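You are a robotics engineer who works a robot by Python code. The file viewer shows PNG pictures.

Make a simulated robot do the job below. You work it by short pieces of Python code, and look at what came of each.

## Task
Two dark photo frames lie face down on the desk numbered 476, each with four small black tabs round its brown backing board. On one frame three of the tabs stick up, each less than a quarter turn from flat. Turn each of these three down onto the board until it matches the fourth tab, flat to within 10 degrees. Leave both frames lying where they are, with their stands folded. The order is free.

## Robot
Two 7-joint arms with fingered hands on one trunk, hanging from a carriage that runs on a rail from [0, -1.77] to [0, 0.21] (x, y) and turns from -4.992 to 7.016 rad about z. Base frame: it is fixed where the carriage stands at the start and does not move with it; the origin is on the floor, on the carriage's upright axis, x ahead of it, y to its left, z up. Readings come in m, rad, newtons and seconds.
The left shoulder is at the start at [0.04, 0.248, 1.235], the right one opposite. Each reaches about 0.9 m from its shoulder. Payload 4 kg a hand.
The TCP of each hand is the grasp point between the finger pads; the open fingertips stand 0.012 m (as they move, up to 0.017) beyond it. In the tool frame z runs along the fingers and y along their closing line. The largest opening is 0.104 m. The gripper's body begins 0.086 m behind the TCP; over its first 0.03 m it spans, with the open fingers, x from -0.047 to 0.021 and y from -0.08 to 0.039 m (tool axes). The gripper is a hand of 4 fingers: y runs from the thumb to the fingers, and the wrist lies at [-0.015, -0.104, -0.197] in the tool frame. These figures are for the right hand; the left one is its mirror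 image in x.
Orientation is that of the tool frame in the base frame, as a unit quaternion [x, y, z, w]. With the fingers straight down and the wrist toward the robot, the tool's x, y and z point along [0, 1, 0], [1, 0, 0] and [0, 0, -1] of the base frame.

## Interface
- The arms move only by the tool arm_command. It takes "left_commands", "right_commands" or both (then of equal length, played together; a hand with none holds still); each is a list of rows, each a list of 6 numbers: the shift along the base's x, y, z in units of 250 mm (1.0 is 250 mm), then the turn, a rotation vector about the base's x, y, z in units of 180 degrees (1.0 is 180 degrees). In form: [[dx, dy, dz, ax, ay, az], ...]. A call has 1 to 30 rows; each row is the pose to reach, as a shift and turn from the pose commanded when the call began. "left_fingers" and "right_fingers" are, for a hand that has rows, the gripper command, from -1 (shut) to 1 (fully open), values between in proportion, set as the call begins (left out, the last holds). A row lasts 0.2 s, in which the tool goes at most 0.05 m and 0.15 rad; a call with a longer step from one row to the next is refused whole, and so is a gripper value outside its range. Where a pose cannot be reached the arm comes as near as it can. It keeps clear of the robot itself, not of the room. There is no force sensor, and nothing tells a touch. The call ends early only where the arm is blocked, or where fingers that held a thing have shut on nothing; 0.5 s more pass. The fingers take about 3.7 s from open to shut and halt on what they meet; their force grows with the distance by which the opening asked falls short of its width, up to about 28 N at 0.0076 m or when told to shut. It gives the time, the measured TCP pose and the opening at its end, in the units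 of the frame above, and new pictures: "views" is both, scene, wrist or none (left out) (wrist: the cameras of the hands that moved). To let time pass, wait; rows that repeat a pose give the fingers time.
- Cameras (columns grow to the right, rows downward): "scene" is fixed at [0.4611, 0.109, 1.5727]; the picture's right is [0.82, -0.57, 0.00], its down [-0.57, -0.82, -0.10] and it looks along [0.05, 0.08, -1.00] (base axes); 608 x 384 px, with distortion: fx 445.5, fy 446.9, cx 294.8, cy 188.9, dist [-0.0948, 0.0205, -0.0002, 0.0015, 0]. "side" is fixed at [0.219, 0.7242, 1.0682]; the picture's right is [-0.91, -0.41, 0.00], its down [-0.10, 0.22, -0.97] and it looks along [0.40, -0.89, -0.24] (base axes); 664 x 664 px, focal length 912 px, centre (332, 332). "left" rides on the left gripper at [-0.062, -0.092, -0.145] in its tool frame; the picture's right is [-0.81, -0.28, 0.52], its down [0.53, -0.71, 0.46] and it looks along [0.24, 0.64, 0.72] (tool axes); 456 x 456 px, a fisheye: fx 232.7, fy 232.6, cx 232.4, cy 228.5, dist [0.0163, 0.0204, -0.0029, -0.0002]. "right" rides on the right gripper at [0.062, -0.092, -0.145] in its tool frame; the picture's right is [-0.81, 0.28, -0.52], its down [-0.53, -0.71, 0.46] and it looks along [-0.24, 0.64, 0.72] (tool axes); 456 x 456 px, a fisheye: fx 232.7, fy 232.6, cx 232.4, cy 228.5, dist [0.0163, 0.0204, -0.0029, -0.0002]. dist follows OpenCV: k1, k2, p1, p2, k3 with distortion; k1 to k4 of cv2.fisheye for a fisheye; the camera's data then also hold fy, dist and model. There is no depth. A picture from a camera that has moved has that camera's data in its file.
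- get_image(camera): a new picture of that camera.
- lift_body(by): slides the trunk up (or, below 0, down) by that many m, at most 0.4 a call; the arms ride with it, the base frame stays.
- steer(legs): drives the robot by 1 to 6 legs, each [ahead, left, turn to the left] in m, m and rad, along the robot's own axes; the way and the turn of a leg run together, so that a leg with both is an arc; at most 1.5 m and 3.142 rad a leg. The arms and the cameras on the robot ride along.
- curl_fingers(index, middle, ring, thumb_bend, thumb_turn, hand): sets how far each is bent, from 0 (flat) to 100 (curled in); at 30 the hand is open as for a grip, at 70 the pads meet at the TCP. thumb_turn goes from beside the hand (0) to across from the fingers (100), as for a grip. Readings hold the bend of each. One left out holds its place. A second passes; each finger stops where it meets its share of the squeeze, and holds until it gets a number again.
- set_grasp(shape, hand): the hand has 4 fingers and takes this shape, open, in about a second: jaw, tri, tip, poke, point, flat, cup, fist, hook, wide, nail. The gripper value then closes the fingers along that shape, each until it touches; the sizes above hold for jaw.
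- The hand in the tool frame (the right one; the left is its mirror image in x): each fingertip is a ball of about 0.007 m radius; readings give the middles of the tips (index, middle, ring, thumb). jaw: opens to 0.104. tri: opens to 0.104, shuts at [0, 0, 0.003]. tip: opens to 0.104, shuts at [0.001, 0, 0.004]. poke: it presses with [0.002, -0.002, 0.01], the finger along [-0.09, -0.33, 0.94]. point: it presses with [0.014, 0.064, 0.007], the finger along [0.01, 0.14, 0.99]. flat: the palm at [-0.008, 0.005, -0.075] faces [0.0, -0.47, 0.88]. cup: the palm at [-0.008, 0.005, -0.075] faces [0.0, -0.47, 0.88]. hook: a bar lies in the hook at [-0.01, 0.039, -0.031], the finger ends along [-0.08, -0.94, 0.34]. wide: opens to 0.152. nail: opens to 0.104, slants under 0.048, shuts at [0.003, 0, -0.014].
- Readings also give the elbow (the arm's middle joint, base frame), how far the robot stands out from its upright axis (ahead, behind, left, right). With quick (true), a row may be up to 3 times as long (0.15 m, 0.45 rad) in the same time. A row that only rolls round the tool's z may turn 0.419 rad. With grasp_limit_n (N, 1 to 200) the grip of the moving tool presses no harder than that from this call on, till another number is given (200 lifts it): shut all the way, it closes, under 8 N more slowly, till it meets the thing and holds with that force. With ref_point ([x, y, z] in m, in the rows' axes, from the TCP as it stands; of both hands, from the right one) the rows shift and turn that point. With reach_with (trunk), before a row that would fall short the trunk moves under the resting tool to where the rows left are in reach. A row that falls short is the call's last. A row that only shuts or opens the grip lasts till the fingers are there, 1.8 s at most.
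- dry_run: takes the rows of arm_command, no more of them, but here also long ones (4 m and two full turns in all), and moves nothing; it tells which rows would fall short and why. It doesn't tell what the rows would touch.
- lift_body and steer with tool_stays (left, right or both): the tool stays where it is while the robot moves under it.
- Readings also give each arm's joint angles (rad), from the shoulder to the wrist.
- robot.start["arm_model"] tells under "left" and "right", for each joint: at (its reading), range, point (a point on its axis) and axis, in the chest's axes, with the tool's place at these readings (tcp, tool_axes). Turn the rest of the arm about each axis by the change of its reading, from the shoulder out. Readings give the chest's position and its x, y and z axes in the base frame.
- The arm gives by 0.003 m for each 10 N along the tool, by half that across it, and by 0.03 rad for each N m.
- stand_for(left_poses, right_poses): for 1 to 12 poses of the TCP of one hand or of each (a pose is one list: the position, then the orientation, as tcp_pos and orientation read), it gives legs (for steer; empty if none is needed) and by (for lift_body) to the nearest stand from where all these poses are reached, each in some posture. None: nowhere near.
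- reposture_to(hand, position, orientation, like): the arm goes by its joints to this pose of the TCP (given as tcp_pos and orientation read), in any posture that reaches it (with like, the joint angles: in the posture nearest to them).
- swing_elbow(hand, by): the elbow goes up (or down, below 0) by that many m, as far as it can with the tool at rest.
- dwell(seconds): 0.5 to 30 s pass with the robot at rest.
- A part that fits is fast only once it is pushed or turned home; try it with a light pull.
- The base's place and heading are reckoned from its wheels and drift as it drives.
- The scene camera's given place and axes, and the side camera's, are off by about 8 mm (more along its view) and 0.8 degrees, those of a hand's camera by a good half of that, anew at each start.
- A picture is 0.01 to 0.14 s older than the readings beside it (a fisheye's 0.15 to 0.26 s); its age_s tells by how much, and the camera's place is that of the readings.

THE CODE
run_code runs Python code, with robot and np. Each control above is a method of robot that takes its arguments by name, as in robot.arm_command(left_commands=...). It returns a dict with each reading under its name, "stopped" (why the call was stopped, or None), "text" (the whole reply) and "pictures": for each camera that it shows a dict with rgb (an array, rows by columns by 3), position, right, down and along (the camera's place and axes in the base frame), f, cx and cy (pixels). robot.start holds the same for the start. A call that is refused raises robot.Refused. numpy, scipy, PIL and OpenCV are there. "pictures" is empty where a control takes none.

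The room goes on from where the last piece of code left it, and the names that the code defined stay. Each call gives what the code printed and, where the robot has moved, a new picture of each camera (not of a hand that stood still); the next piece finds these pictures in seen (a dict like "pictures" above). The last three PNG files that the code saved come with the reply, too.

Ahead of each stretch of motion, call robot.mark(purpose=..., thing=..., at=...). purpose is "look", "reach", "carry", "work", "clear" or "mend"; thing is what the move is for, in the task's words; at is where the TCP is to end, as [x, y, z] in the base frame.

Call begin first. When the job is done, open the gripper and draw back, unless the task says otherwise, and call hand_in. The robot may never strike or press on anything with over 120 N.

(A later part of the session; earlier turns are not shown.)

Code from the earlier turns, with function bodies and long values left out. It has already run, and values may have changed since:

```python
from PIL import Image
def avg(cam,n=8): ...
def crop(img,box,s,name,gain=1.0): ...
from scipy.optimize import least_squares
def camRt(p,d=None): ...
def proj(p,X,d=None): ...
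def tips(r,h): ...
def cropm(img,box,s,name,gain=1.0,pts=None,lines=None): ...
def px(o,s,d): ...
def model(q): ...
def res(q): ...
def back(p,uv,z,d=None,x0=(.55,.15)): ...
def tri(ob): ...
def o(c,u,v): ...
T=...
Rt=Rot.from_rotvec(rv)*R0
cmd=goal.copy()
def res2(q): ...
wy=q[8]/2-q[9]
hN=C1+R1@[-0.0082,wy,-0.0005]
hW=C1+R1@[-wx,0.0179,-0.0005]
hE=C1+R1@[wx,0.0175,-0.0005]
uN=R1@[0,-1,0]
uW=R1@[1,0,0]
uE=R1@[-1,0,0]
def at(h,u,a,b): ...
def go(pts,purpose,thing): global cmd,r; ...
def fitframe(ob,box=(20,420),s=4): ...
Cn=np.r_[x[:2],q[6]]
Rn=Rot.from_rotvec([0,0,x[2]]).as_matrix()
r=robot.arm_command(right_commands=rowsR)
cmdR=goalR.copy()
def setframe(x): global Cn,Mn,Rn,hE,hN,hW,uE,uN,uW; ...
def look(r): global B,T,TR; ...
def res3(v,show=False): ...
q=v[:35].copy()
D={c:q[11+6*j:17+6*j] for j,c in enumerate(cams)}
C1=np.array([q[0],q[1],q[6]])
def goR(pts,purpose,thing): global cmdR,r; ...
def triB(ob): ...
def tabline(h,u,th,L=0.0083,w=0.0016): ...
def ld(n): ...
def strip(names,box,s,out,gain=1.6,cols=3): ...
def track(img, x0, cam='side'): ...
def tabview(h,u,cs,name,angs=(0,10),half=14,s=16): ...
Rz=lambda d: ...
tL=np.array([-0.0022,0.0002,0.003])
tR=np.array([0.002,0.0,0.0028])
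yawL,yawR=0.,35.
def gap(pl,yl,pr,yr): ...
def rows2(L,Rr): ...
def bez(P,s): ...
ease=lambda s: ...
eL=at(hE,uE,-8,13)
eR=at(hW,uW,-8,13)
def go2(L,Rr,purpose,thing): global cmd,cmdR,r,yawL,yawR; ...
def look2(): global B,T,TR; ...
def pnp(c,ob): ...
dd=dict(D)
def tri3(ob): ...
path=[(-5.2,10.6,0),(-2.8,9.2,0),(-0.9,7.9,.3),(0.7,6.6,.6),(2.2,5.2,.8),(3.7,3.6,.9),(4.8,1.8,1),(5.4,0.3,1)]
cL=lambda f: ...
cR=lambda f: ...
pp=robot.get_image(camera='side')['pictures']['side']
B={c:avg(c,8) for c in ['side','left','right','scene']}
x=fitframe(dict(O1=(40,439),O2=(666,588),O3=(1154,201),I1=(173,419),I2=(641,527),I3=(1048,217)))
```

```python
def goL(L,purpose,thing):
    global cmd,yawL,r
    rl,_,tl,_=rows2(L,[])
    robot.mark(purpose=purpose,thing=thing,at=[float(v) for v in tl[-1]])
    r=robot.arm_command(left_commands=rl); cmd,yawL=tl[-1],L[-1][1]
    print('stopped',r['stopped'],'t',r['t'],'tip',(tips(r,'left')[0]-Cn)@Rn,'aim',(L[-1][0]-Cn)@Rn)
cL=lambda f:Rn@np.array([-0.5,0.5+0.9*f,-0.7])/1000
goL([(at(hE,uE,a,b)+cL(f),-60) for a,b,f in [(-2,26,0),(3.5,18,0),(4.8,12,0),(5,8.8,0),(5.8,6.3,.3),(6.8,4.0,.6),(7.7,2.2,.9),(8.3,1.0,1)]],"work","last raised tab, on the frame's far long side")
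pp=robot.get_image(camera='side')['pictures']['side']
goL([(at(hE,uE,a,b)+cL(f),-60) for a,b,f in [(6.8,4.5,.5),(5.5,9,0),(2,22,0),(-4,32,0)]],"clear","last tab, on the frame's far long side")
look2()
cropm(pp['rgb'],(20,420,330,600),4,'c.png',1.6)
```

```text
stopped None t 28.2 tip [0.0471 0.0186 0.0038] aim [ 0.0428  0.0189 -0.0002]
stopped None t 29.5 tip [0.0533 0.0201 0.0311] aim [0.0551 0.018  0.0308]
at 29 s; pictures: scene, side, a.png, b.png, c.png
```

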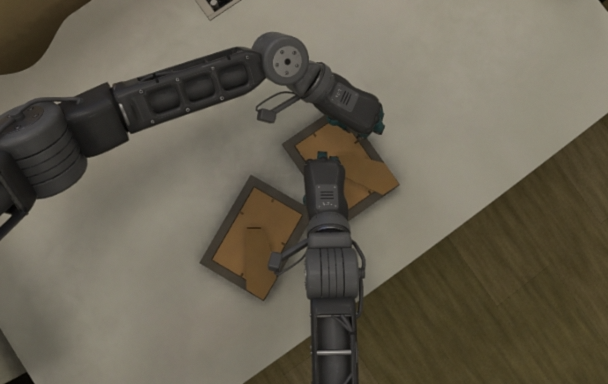

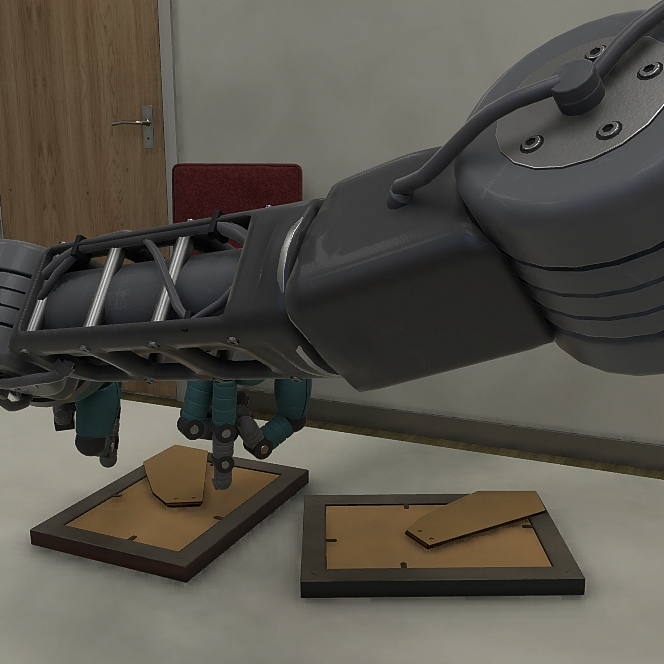

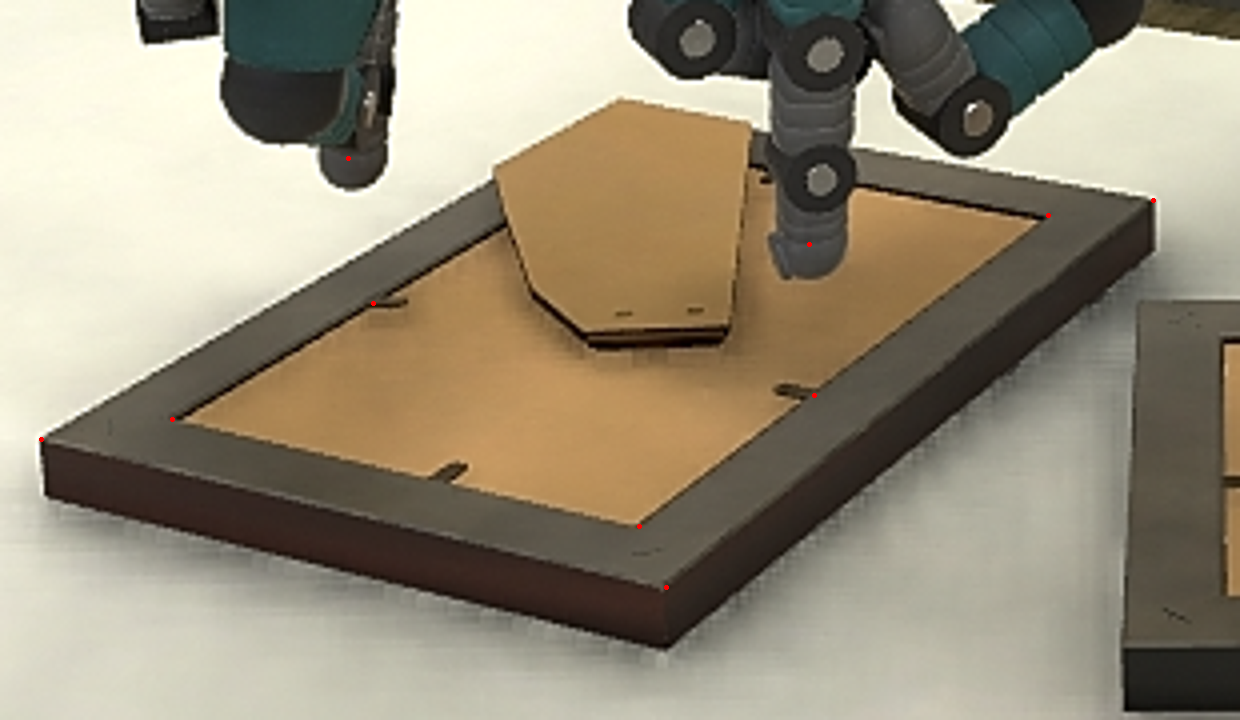

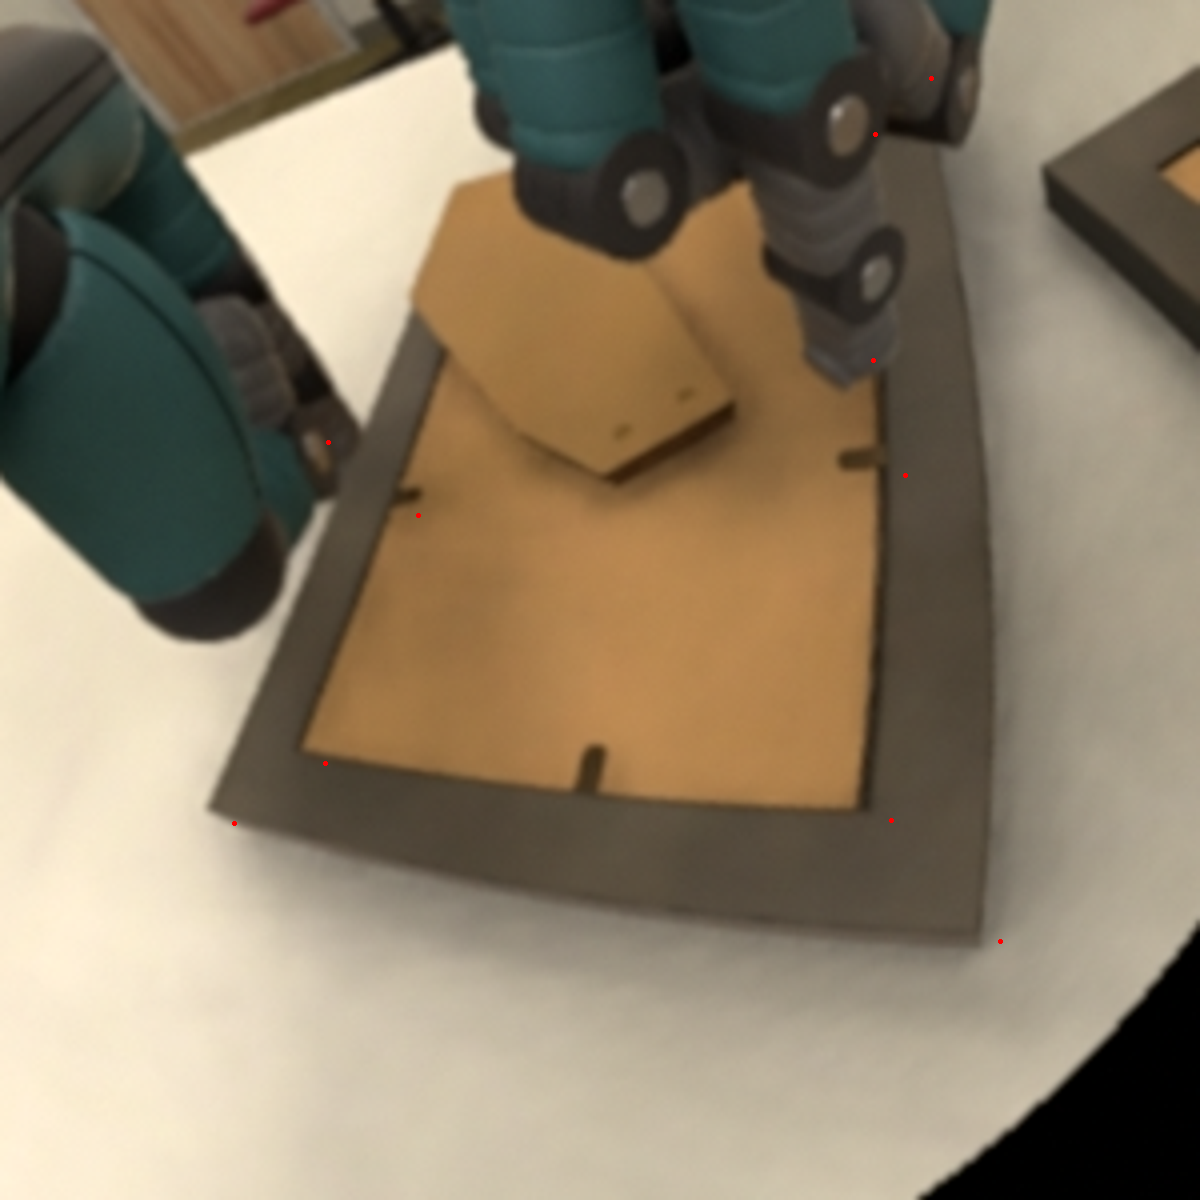

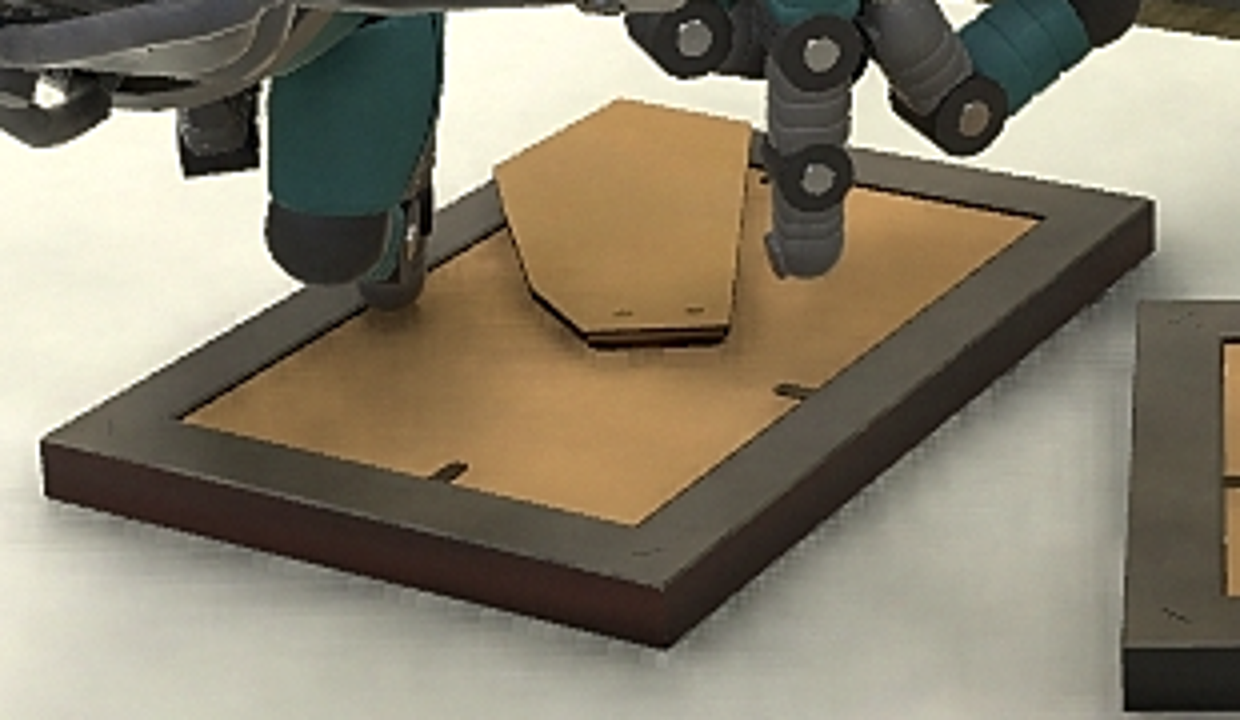

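```python
B={c:avg(c,8) for c in ['side','left','scene']}
dd['left']=pnp('left',px((156,156),4,dict(O1=(206,808),I1=(298,750),I2=(872,811),O2=(980,944),Q2=(1042,171))))
c0=proj(B['side'],hE+uE*.004,D['side'])[0].round().astype(int); box=(c0[0]-16,c0[1]-20,c0[0]+16,c0[1]+12)
ims=[cropm(pp['rgb'],box,15,None,1.8,lines=[proj(B['side'],tabline(hE,uE,0),D['side'])]),cropm(B['side']['rgb'],box,15,None,1.6),cropm(B['side']['rgb'],box,15,None,1.6,lines=[proj(B['side'],tabline(hE,uE,a),D['side']) for a in (0,10)])]
print(box)
c0=proj(B['left'],hE+uE*.004,dd['left'])[0].round().astype(int); bx=(c0[0]-16,c0[1]-16,c0[0]+16,c0[1]+16)
ims+=[cropm(pp['rgb'],box,15,None,2.4),cropm(B['left']['rgb'],bx,15,None,1.9),cropm(B['left']['rgb'],bx,15,None,1.9,lines=[proj(B['left'],tabline(hE,uE,a),dd['left']) for a in (0,10)])]
im=Image.new('RGB',(1440,960)); [im.paste(a,(480*(i%3),480*(i//3))) for i,a in enumerate(ims)]; im.save('a.png')
for z in (.004,.005,.006,.007,.008): print(z,(back(B['side'],(20+389/4,420+277/4),q[6]+z,D['side'])-Cn)@Rn)
print(r['text'])
```

```text
left [ 0.0047  0.0027  0.0019 -0.0061  0.0021 -0.0037] [ 0.1  1.3 -0.2  0.2 -1.   1.   0.2 -2.2  1.3  0.2  2.4  1.3  0.9 -1.2  0.4 -0.7]
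(np.int64(101), np.int64(477), np.int64(133), np.int64(509))
0.004 [0.0502 0.0139 0.004 ]
0.005 [0.0486 0.0158 0.005 ]
0.006 [0.0471 0.0176 0.006 ]
0.007 [0.0456 0.0195 0.007 ]
0.008 [0.0441 0.0213 0.008 ]
t: 29.5
left_tcp_pos: [0.6647, 0.1778, 0.7961]
left_orientation: [0.951, 0.256, 0.043, 0.168]
left_width: 0.0
left_shape: poke
left_bend: [71.0, 93.0, 95.0, 100.0, 100.0]
left_fingertips: [[-0.0029, -0.002, 0.0019], [0.0089, -0.0043, -0.0471], [0.0248, -0.0073, -0.0549], [-0.0063, -0.0029, -0.0413]]
left_joint angles: [0.745, 0.49, -0.771, 0.939, 1.785, -0.848, -1.285]
left_elbow: [0.2559, 0.3822, 1.0358]
right_tcp_pos: [0.5579, 0.1731, 0.7947]
right_orientation: [0.295, 0.94, 0.166, 0.053]
right_width: 0.0
right_shape: poke
right_bend: [71.0, 93.0, 95.0, 100.0, 100.0]
right_fingertips: [[0.0023, 0.0007, 0.0029], [-0.0093, -0.0034, -0.0469], [-0.0251, -0.0067, -0.0557], [0.0059, -0.0034, -0.0408]]
right_joint angles: [0.719, 0.087, -1.168, 1.208, 0.66, -0.497, 0.028]
right_elbow: [0.2617, -0.2464, 0.9975]
left joints allow a turn about the tool's z of: [0.524, -0.349]
trunk travel left (down, up): [-0.357, 0.406]
robot x, y, heading: [0.0032, 0.003, 0.002]
stands out: [0.71, 0.094, 0.46, 0.327]
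chest position: [0.0006, 0.0005, 1.2347]
chest axes: [[1.0, 0.0, 0.0002], [0.0, 1.0, 0.0], [-0.0002, 0.0, 1.0]]
at 29 s; pictures: a.png
```

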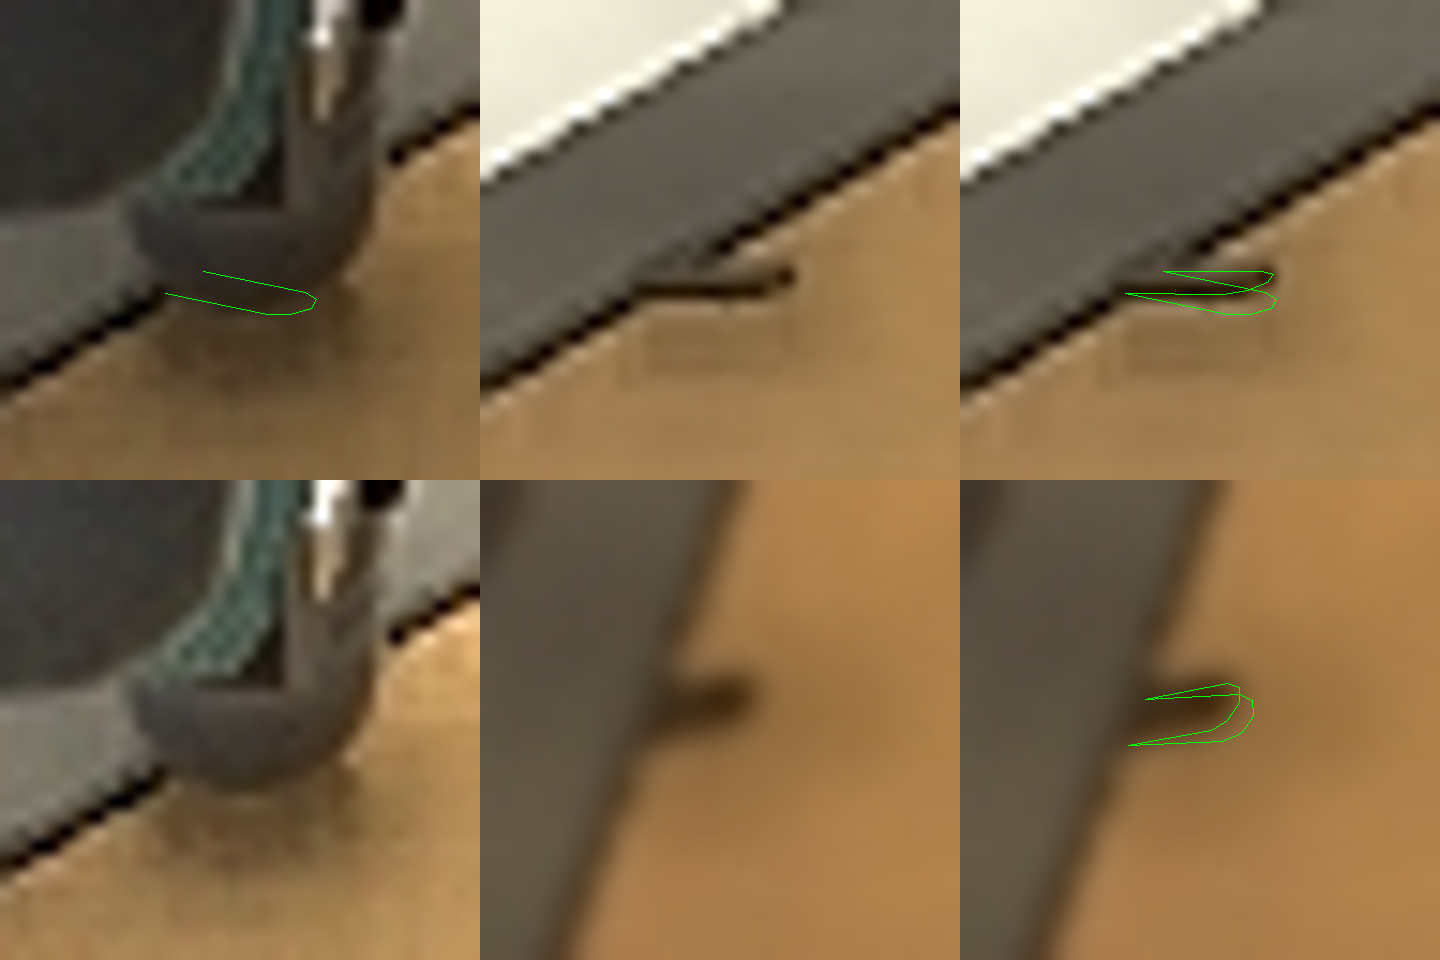

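```python
cL=lambda f:Rn@np.array([-0.5,-0.2+0.8*f,-0.7])/1000
goL([(at(hE,uE,a,b)+cL(f),-60) for a,b,f in [(0,26,0),(5.5,18,0),(7.2,12,0),(7.3,8.3,0),(8.0,5.8,.3),(8.9,3.5,.6),(9.8,1.4,.9),(10.6,-0.4,1)]],"work","last raised tab, on the frame's far long side")
pp=robot.get_image(camera='side')['pictures']['side']
goL([(at(hE,uE,a,b)+cL(f),-60) for a,b,f in [(8.8,4,.5),(7.5,9,0),(3,22,0),(-4,32,0)]],"clear","last tab, on the frame's far long side")
look2()
ims=[cropm(pp['rgb'],box,15,None,1.8,lines=[proj(B['side'],tabline(hE,uE,0),D['side'])]),cropm(B['side']['rgb'],box,15,None,1.6),cropm(B['side']['rgb'],box,15,None,1.6,lines=[proj(B['side'],tabline(hE,uE,a),D['side']) for a in (0,10)])]
im=Image.new('RGB',(1440,480)); [im.paste(a,(480*(i%3),480*(i//3))) for i,a in enumerate(ims)]; im.save('c.png')
```

```text
stopped None t 31.2 tip [0.0449 0.0178 0.0039] aim [ 0.0405  0.0181 -0.0016]
stopped None t 32.6 tip [0.0562 0.0166 0.0297] aim [0.0551 0.0173 0.0308]
at 33 s; pictures: scene, side, a.png, b.png, c.png
```

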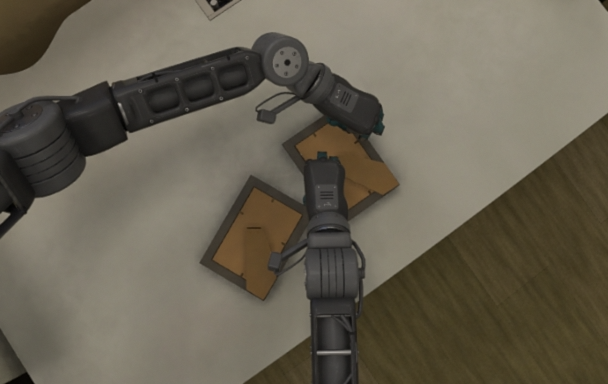

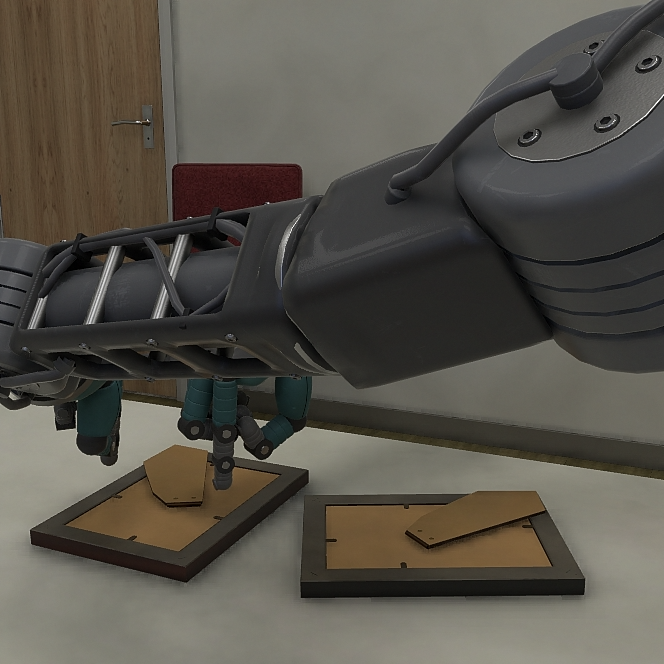

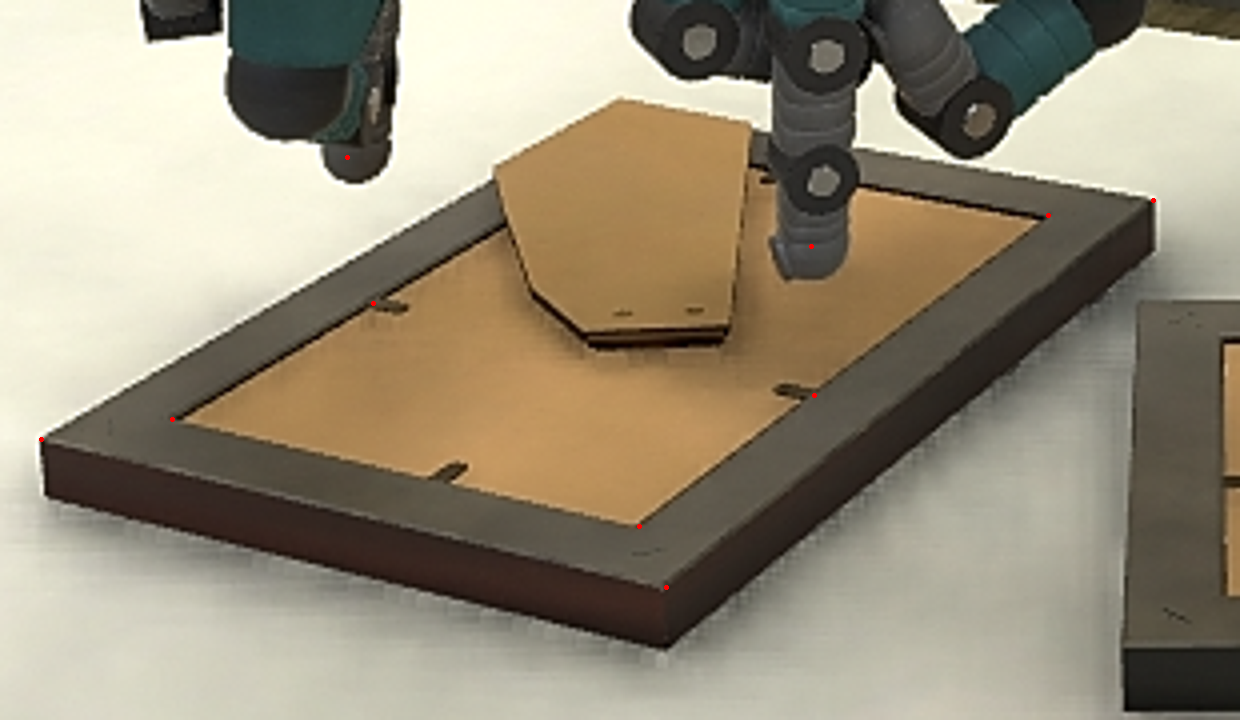

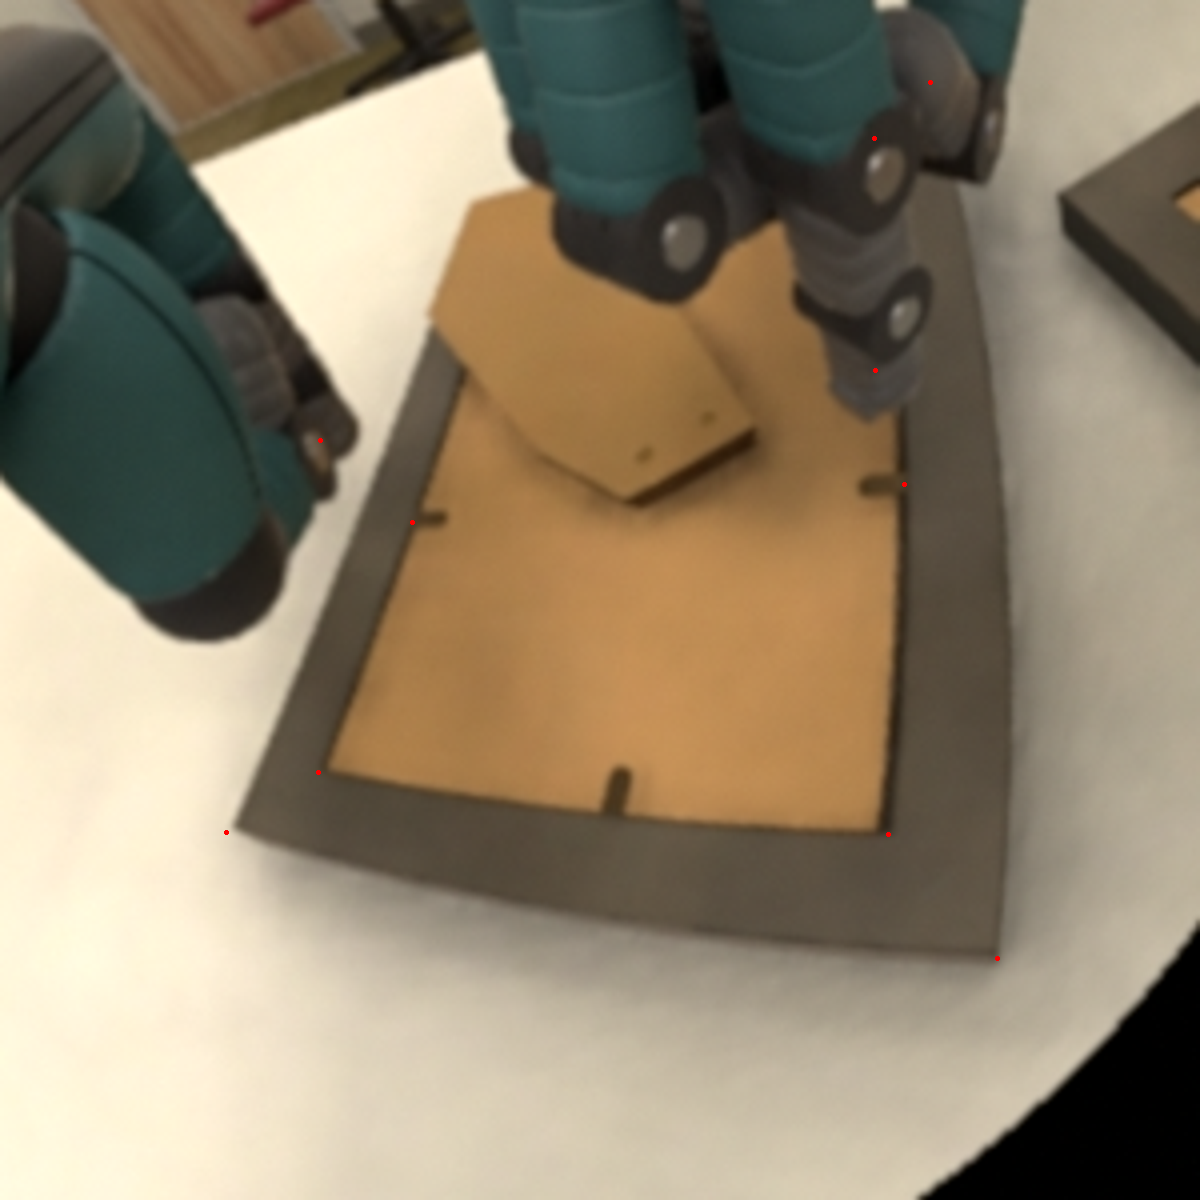

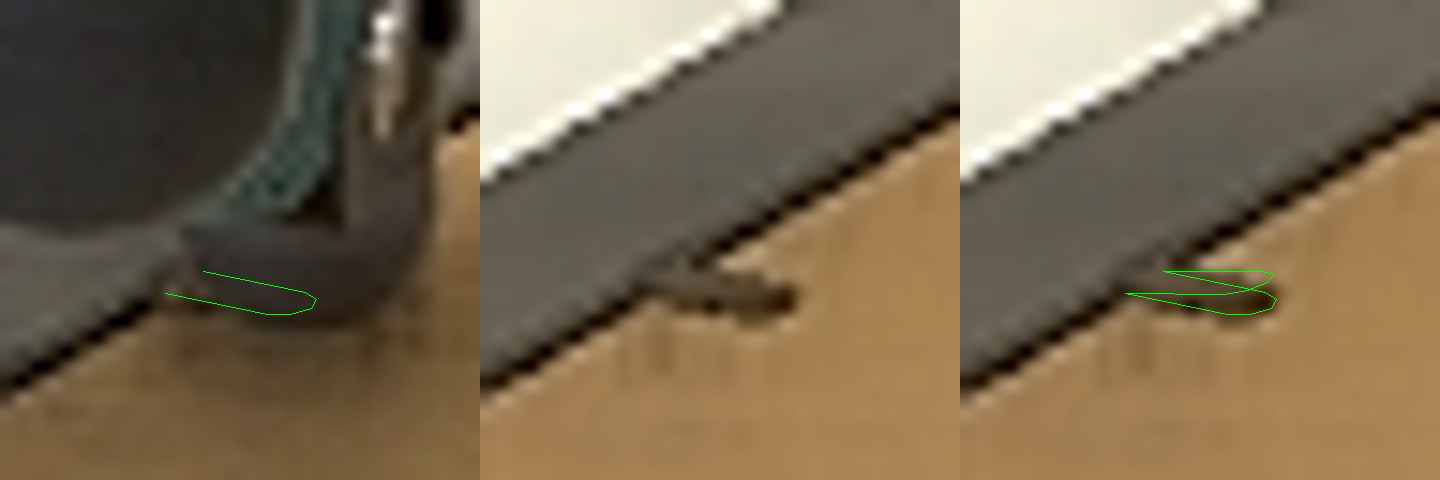

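```python
bL=cmd+(Rz(yawL)*Rt).apply(tL); bR=cmdR+(Rz(yawR)*Rt).apply(tR)
fL=np.array([0.52,0.31,0.96]); fR=np.array([0.48,-0.03,0.98]); n=11
Lp=[(bez([bL,bL+[-.01,.02,.08],fL],ease(i/n)),-60+45*ease(i/n)) for i in range(1,n+1)]
Rp=[(bez([bR,bR+[-.025,-.06,.08],fR],ease(i/n)),55-35*ease(i/n)) for i in range(1,n+1)]
rl,rr,tl_,tr_=rows2(Lp,Rp)
gs=[gap(a,yl,b,yr)[0] for a,b,(pl,yl),(pr,yr) in zip(tl_,tr_,Lp,Rp)]; print(min(gs))
t=robot.dry_run(left_commands=rl,right_commands=rr)['text']; print(t)
if 'every row is in reach' in t and min(gs)>0.03:
    robot.mark(purpose="clear",thing="photo frames",at=[float(v) for v in tl_[-1]])
    r=robot.arm_command(left_commands=rl,right_commands=rr,left_fingers=1,right_fingers=1); print(r['text'])
    B={c:avg(c,6) for c in ['side','scene']}
    cropm(B['side']['rgb'],(20,420,600,620),2,'a.png',1.6)
    hS=Cn+Rn@[0.0137,-wy,-0.0005]
    ims=[]
    for h,u in [(hN,uN),(hW,uW),(hE,uE),(hS,-uN)]:
        c0=proj(B['side'],h+u*.004,D['side'])[0].round().astype(int); bx=(c0[0]-12,c0[1]-12,c0[0]+12,c0[1]+12)
        ims.append((cropm(B['side']['rgb'],bx,15,None,1.6),cropm(B['side']['rgb'],bx,15,None,1.6,lines=[proj(B['side'],tabline(h,u,a),D['side']) for a in (0,10)])))
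    im=Image.new('RGB',(1440,720))
    for i,(a,b) in enumerate(ims): im.paste(a,(360*i,0)); im.paste(b,(360*i,360))
    im.save('b.png')
```

```text
0.041
every row is in reach
left fingertips at the last pose, as now bent (base frame): [[0.521, 0.31, 0.961], [0.503, 0.326, 1.006], [0.502, 0.343, 1.012], [0.502, 0.311, 1.001]]
right fingertips at the last pose, as now bent (base frame): [[0.481, -0.029, 0.98], [0.464, -0.047, 1.025], [0.465, -0.064, 1.031], [0.462, -0.032, 1.02]]
t: 35.5
left_tcp_pos: [0.5188, 0.312, 0.9636]
left_orientation: [0.781, 0.599, 0.106, 0.138]
left_width: 0.0
left_shape: poke
left_bend: [71.0, 93.0, 95.0, 100.0, 100.0]
left_fingertips: [[-0.0018, 0.0006, 0.0039], [0.0089, -0.0043, -0.0471], [0.0248, -0.0073, -0.0549], [-0.0063, -0.0029, -0.0413]]
left_joint angles: [0.168, 1.421, -0.475, 2.187, 0.576, -0.572, 0.852]
left_elbow: [0.0793, 0.5664, 1.1787]
right_tcp_pos: [0.4784, -0.0326, 0.9826]
right_orientation: [0.565, 0.807, 0.143, 0.097]
right_width: 0.0
right_shape: poke
right_bend: [71.0, 93.0, 95.0, 100.0, 100.0]
right_fingertips: [[0.0023, 0.0007, 0.0029], [-0.0093, -0.0034, -0.0469], [-0.0251, -0.0067, -0.0557], [0.0059, -0.0034, -0.0408]]
right_joint angles: [0.367, 0.438, -0.745, 2.283, 0.075, -1.351, 0.621]
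right_elbow: [0.1714, -0.3661, 0.9604]
left joints allow a turn about the tool's z of: [0.175, -1.571]
right joints allow a turn about the tool's z of: [1.222, -4.189]
trunk travel left (down, up): [-0.357, 0.406]
robot x, y, heading: [0.0032, 0.003, 0.002]
stands out: [0.555, 0.094, 0.642, 0.444]
chest position: [-0.0004, 0.0, 1.2339]
chest axes: [[1.0, 0.0, 0.0001], [0.0, 1.0, -0.0001], [-0.0001, 0.0001, 1.0]]
at 35 s; pictures: scene, right, left, side, a.png, b.png
```

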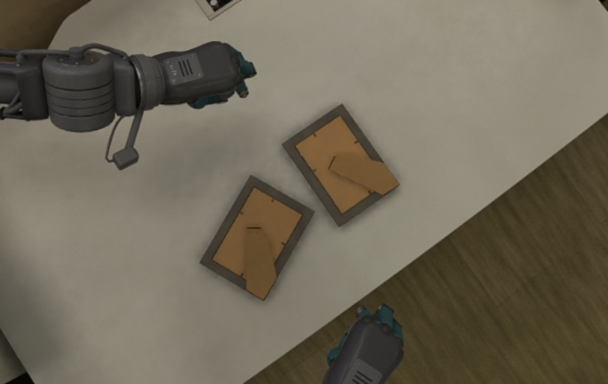

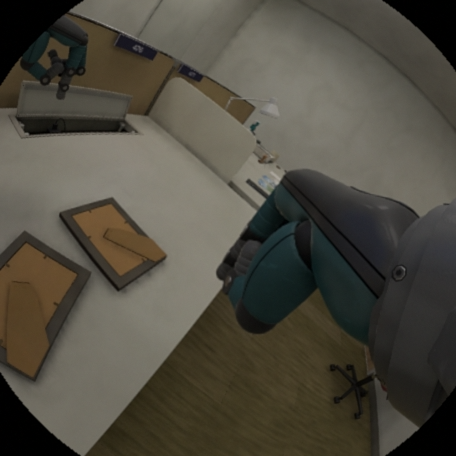

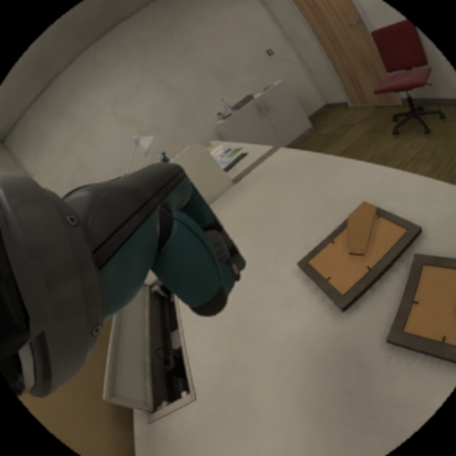

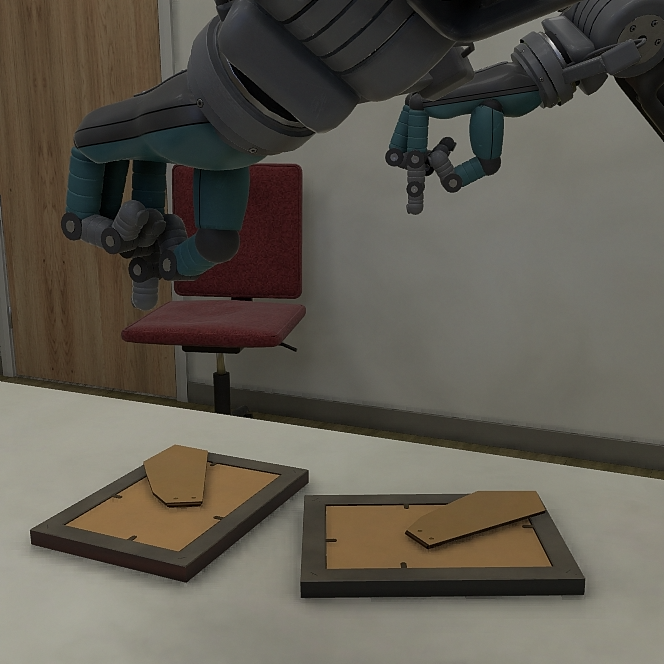

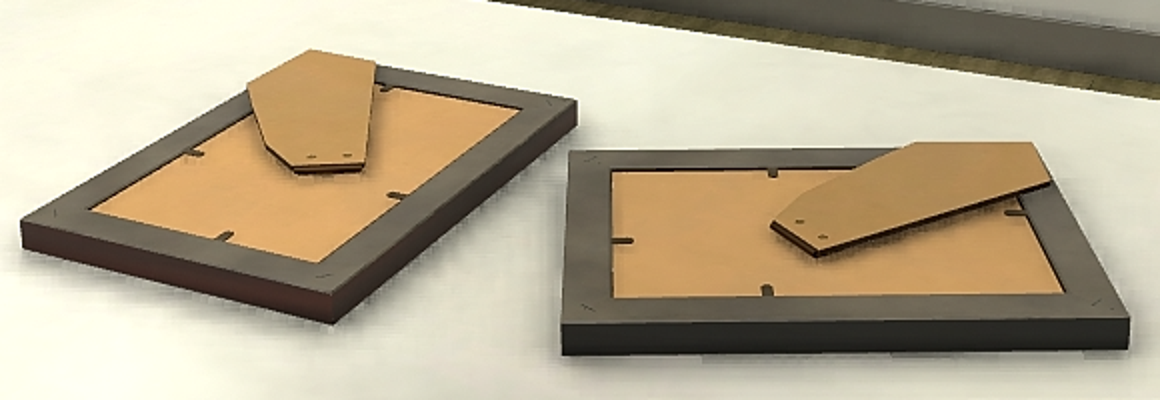

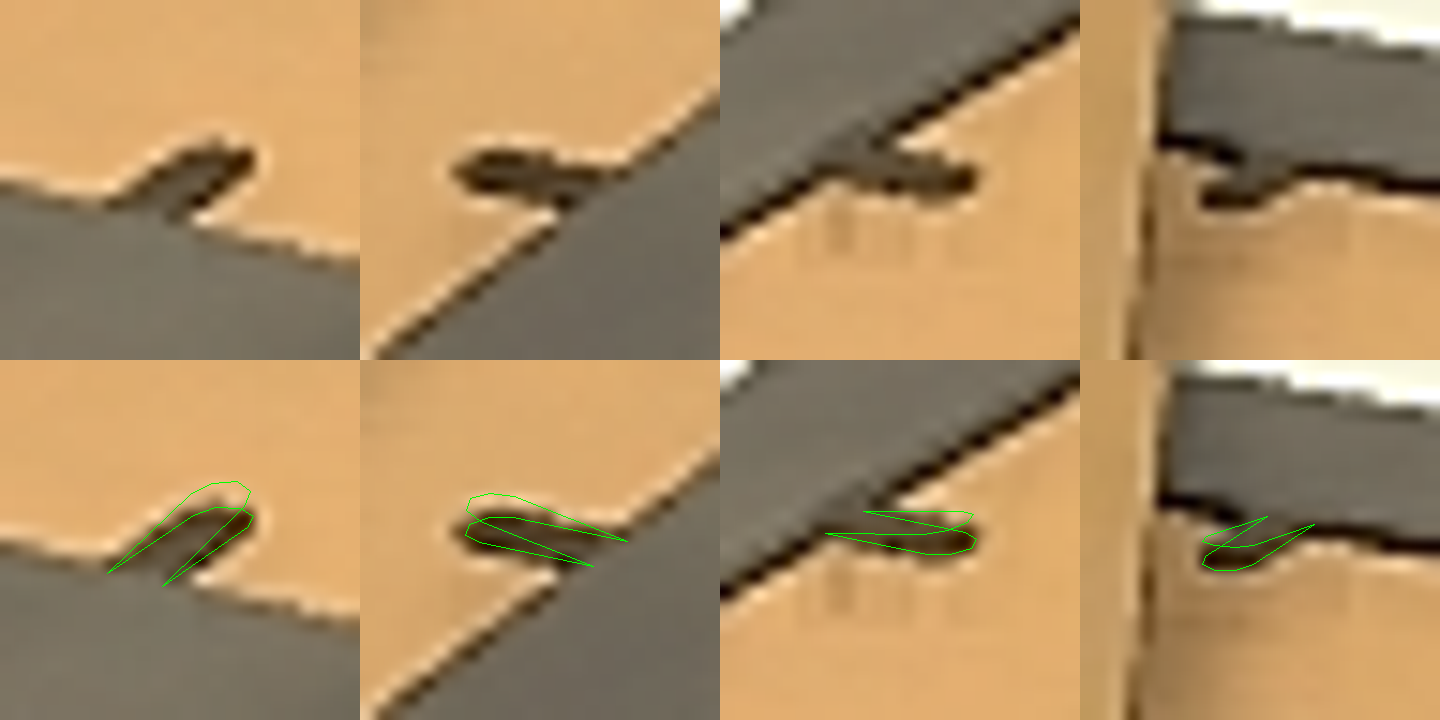

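```python
robot.mark(purpose="clear",thing="photo frames",at=[float(v) for v in r['left_tcp_pos']])
robot.set_grasp(shape='jaw',hand='left'); r=robot.set_grasp(shape='jaw',hand='right')
print(r['left_width'],r['right_width'],r['stopped'])
S_=avg('side',4); cropm(S_['rgb'],(20,420,330,600),4,'a.png',1.6)
```

```text
0.1025 0.0953 None
at 37 s; pictures: scene, right, left, side, a.png
```

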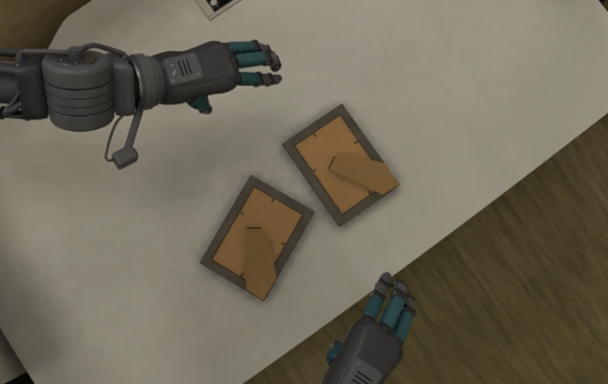

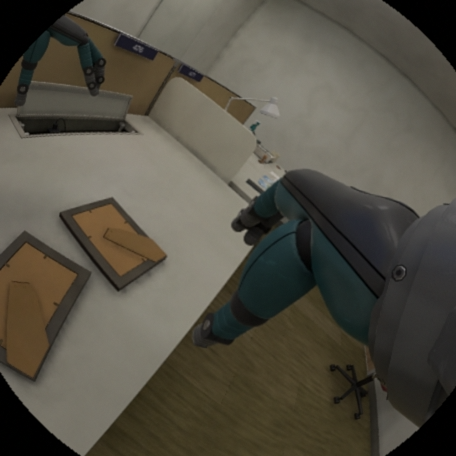

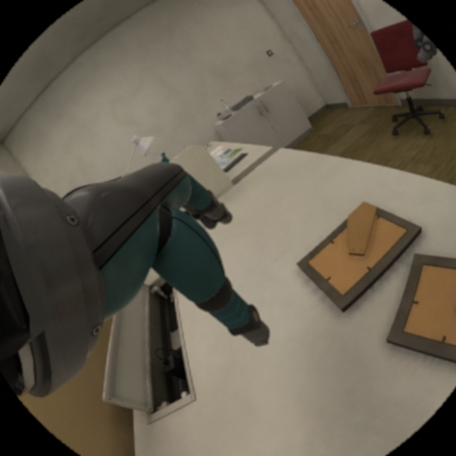

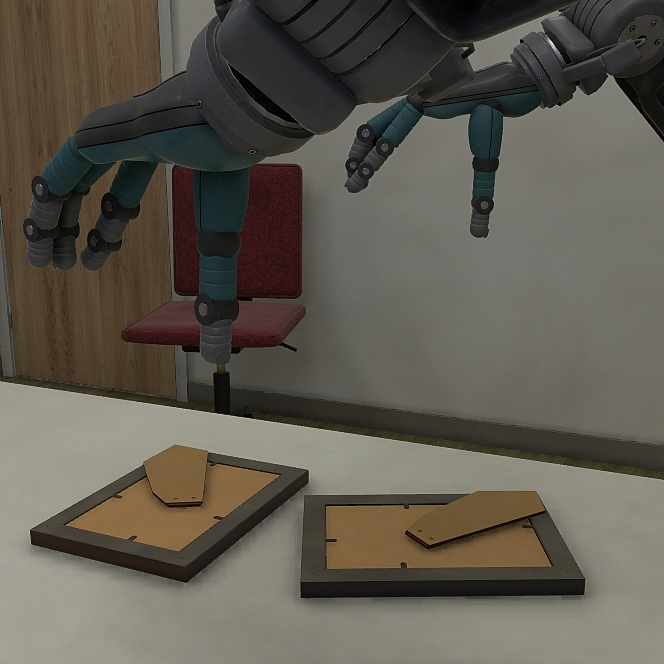

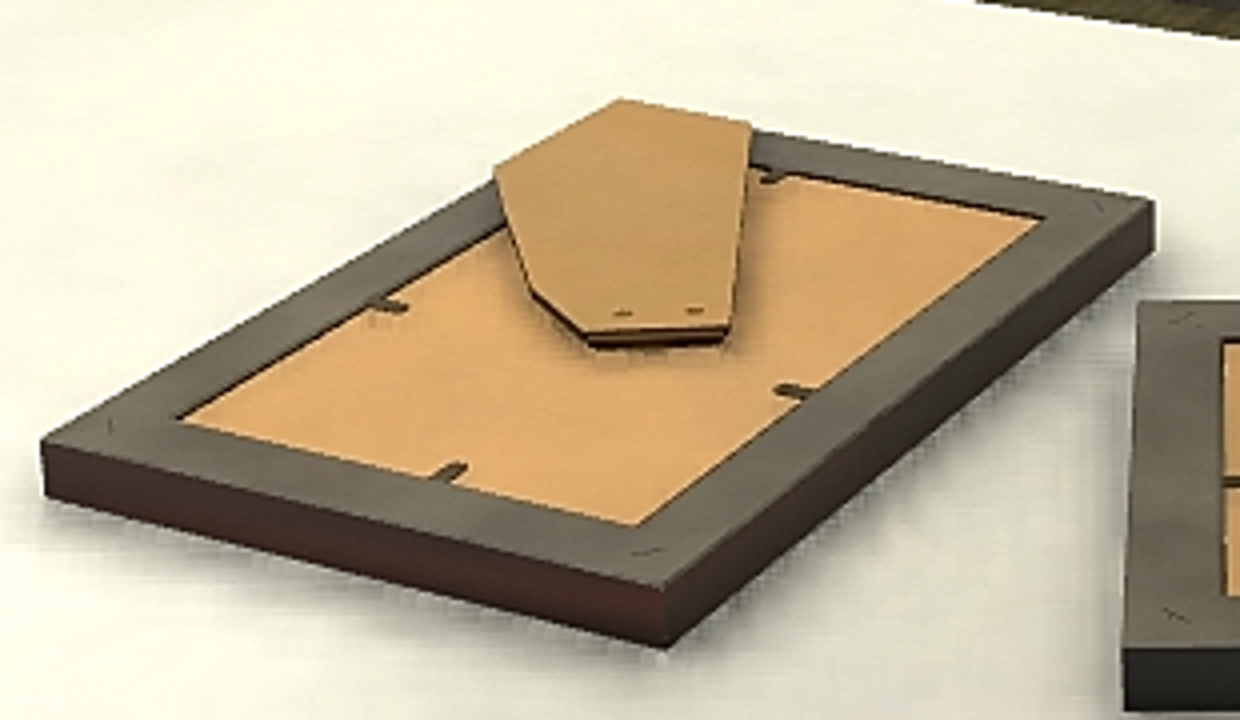

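Request:
hand_in()

```text
Handed in.
```

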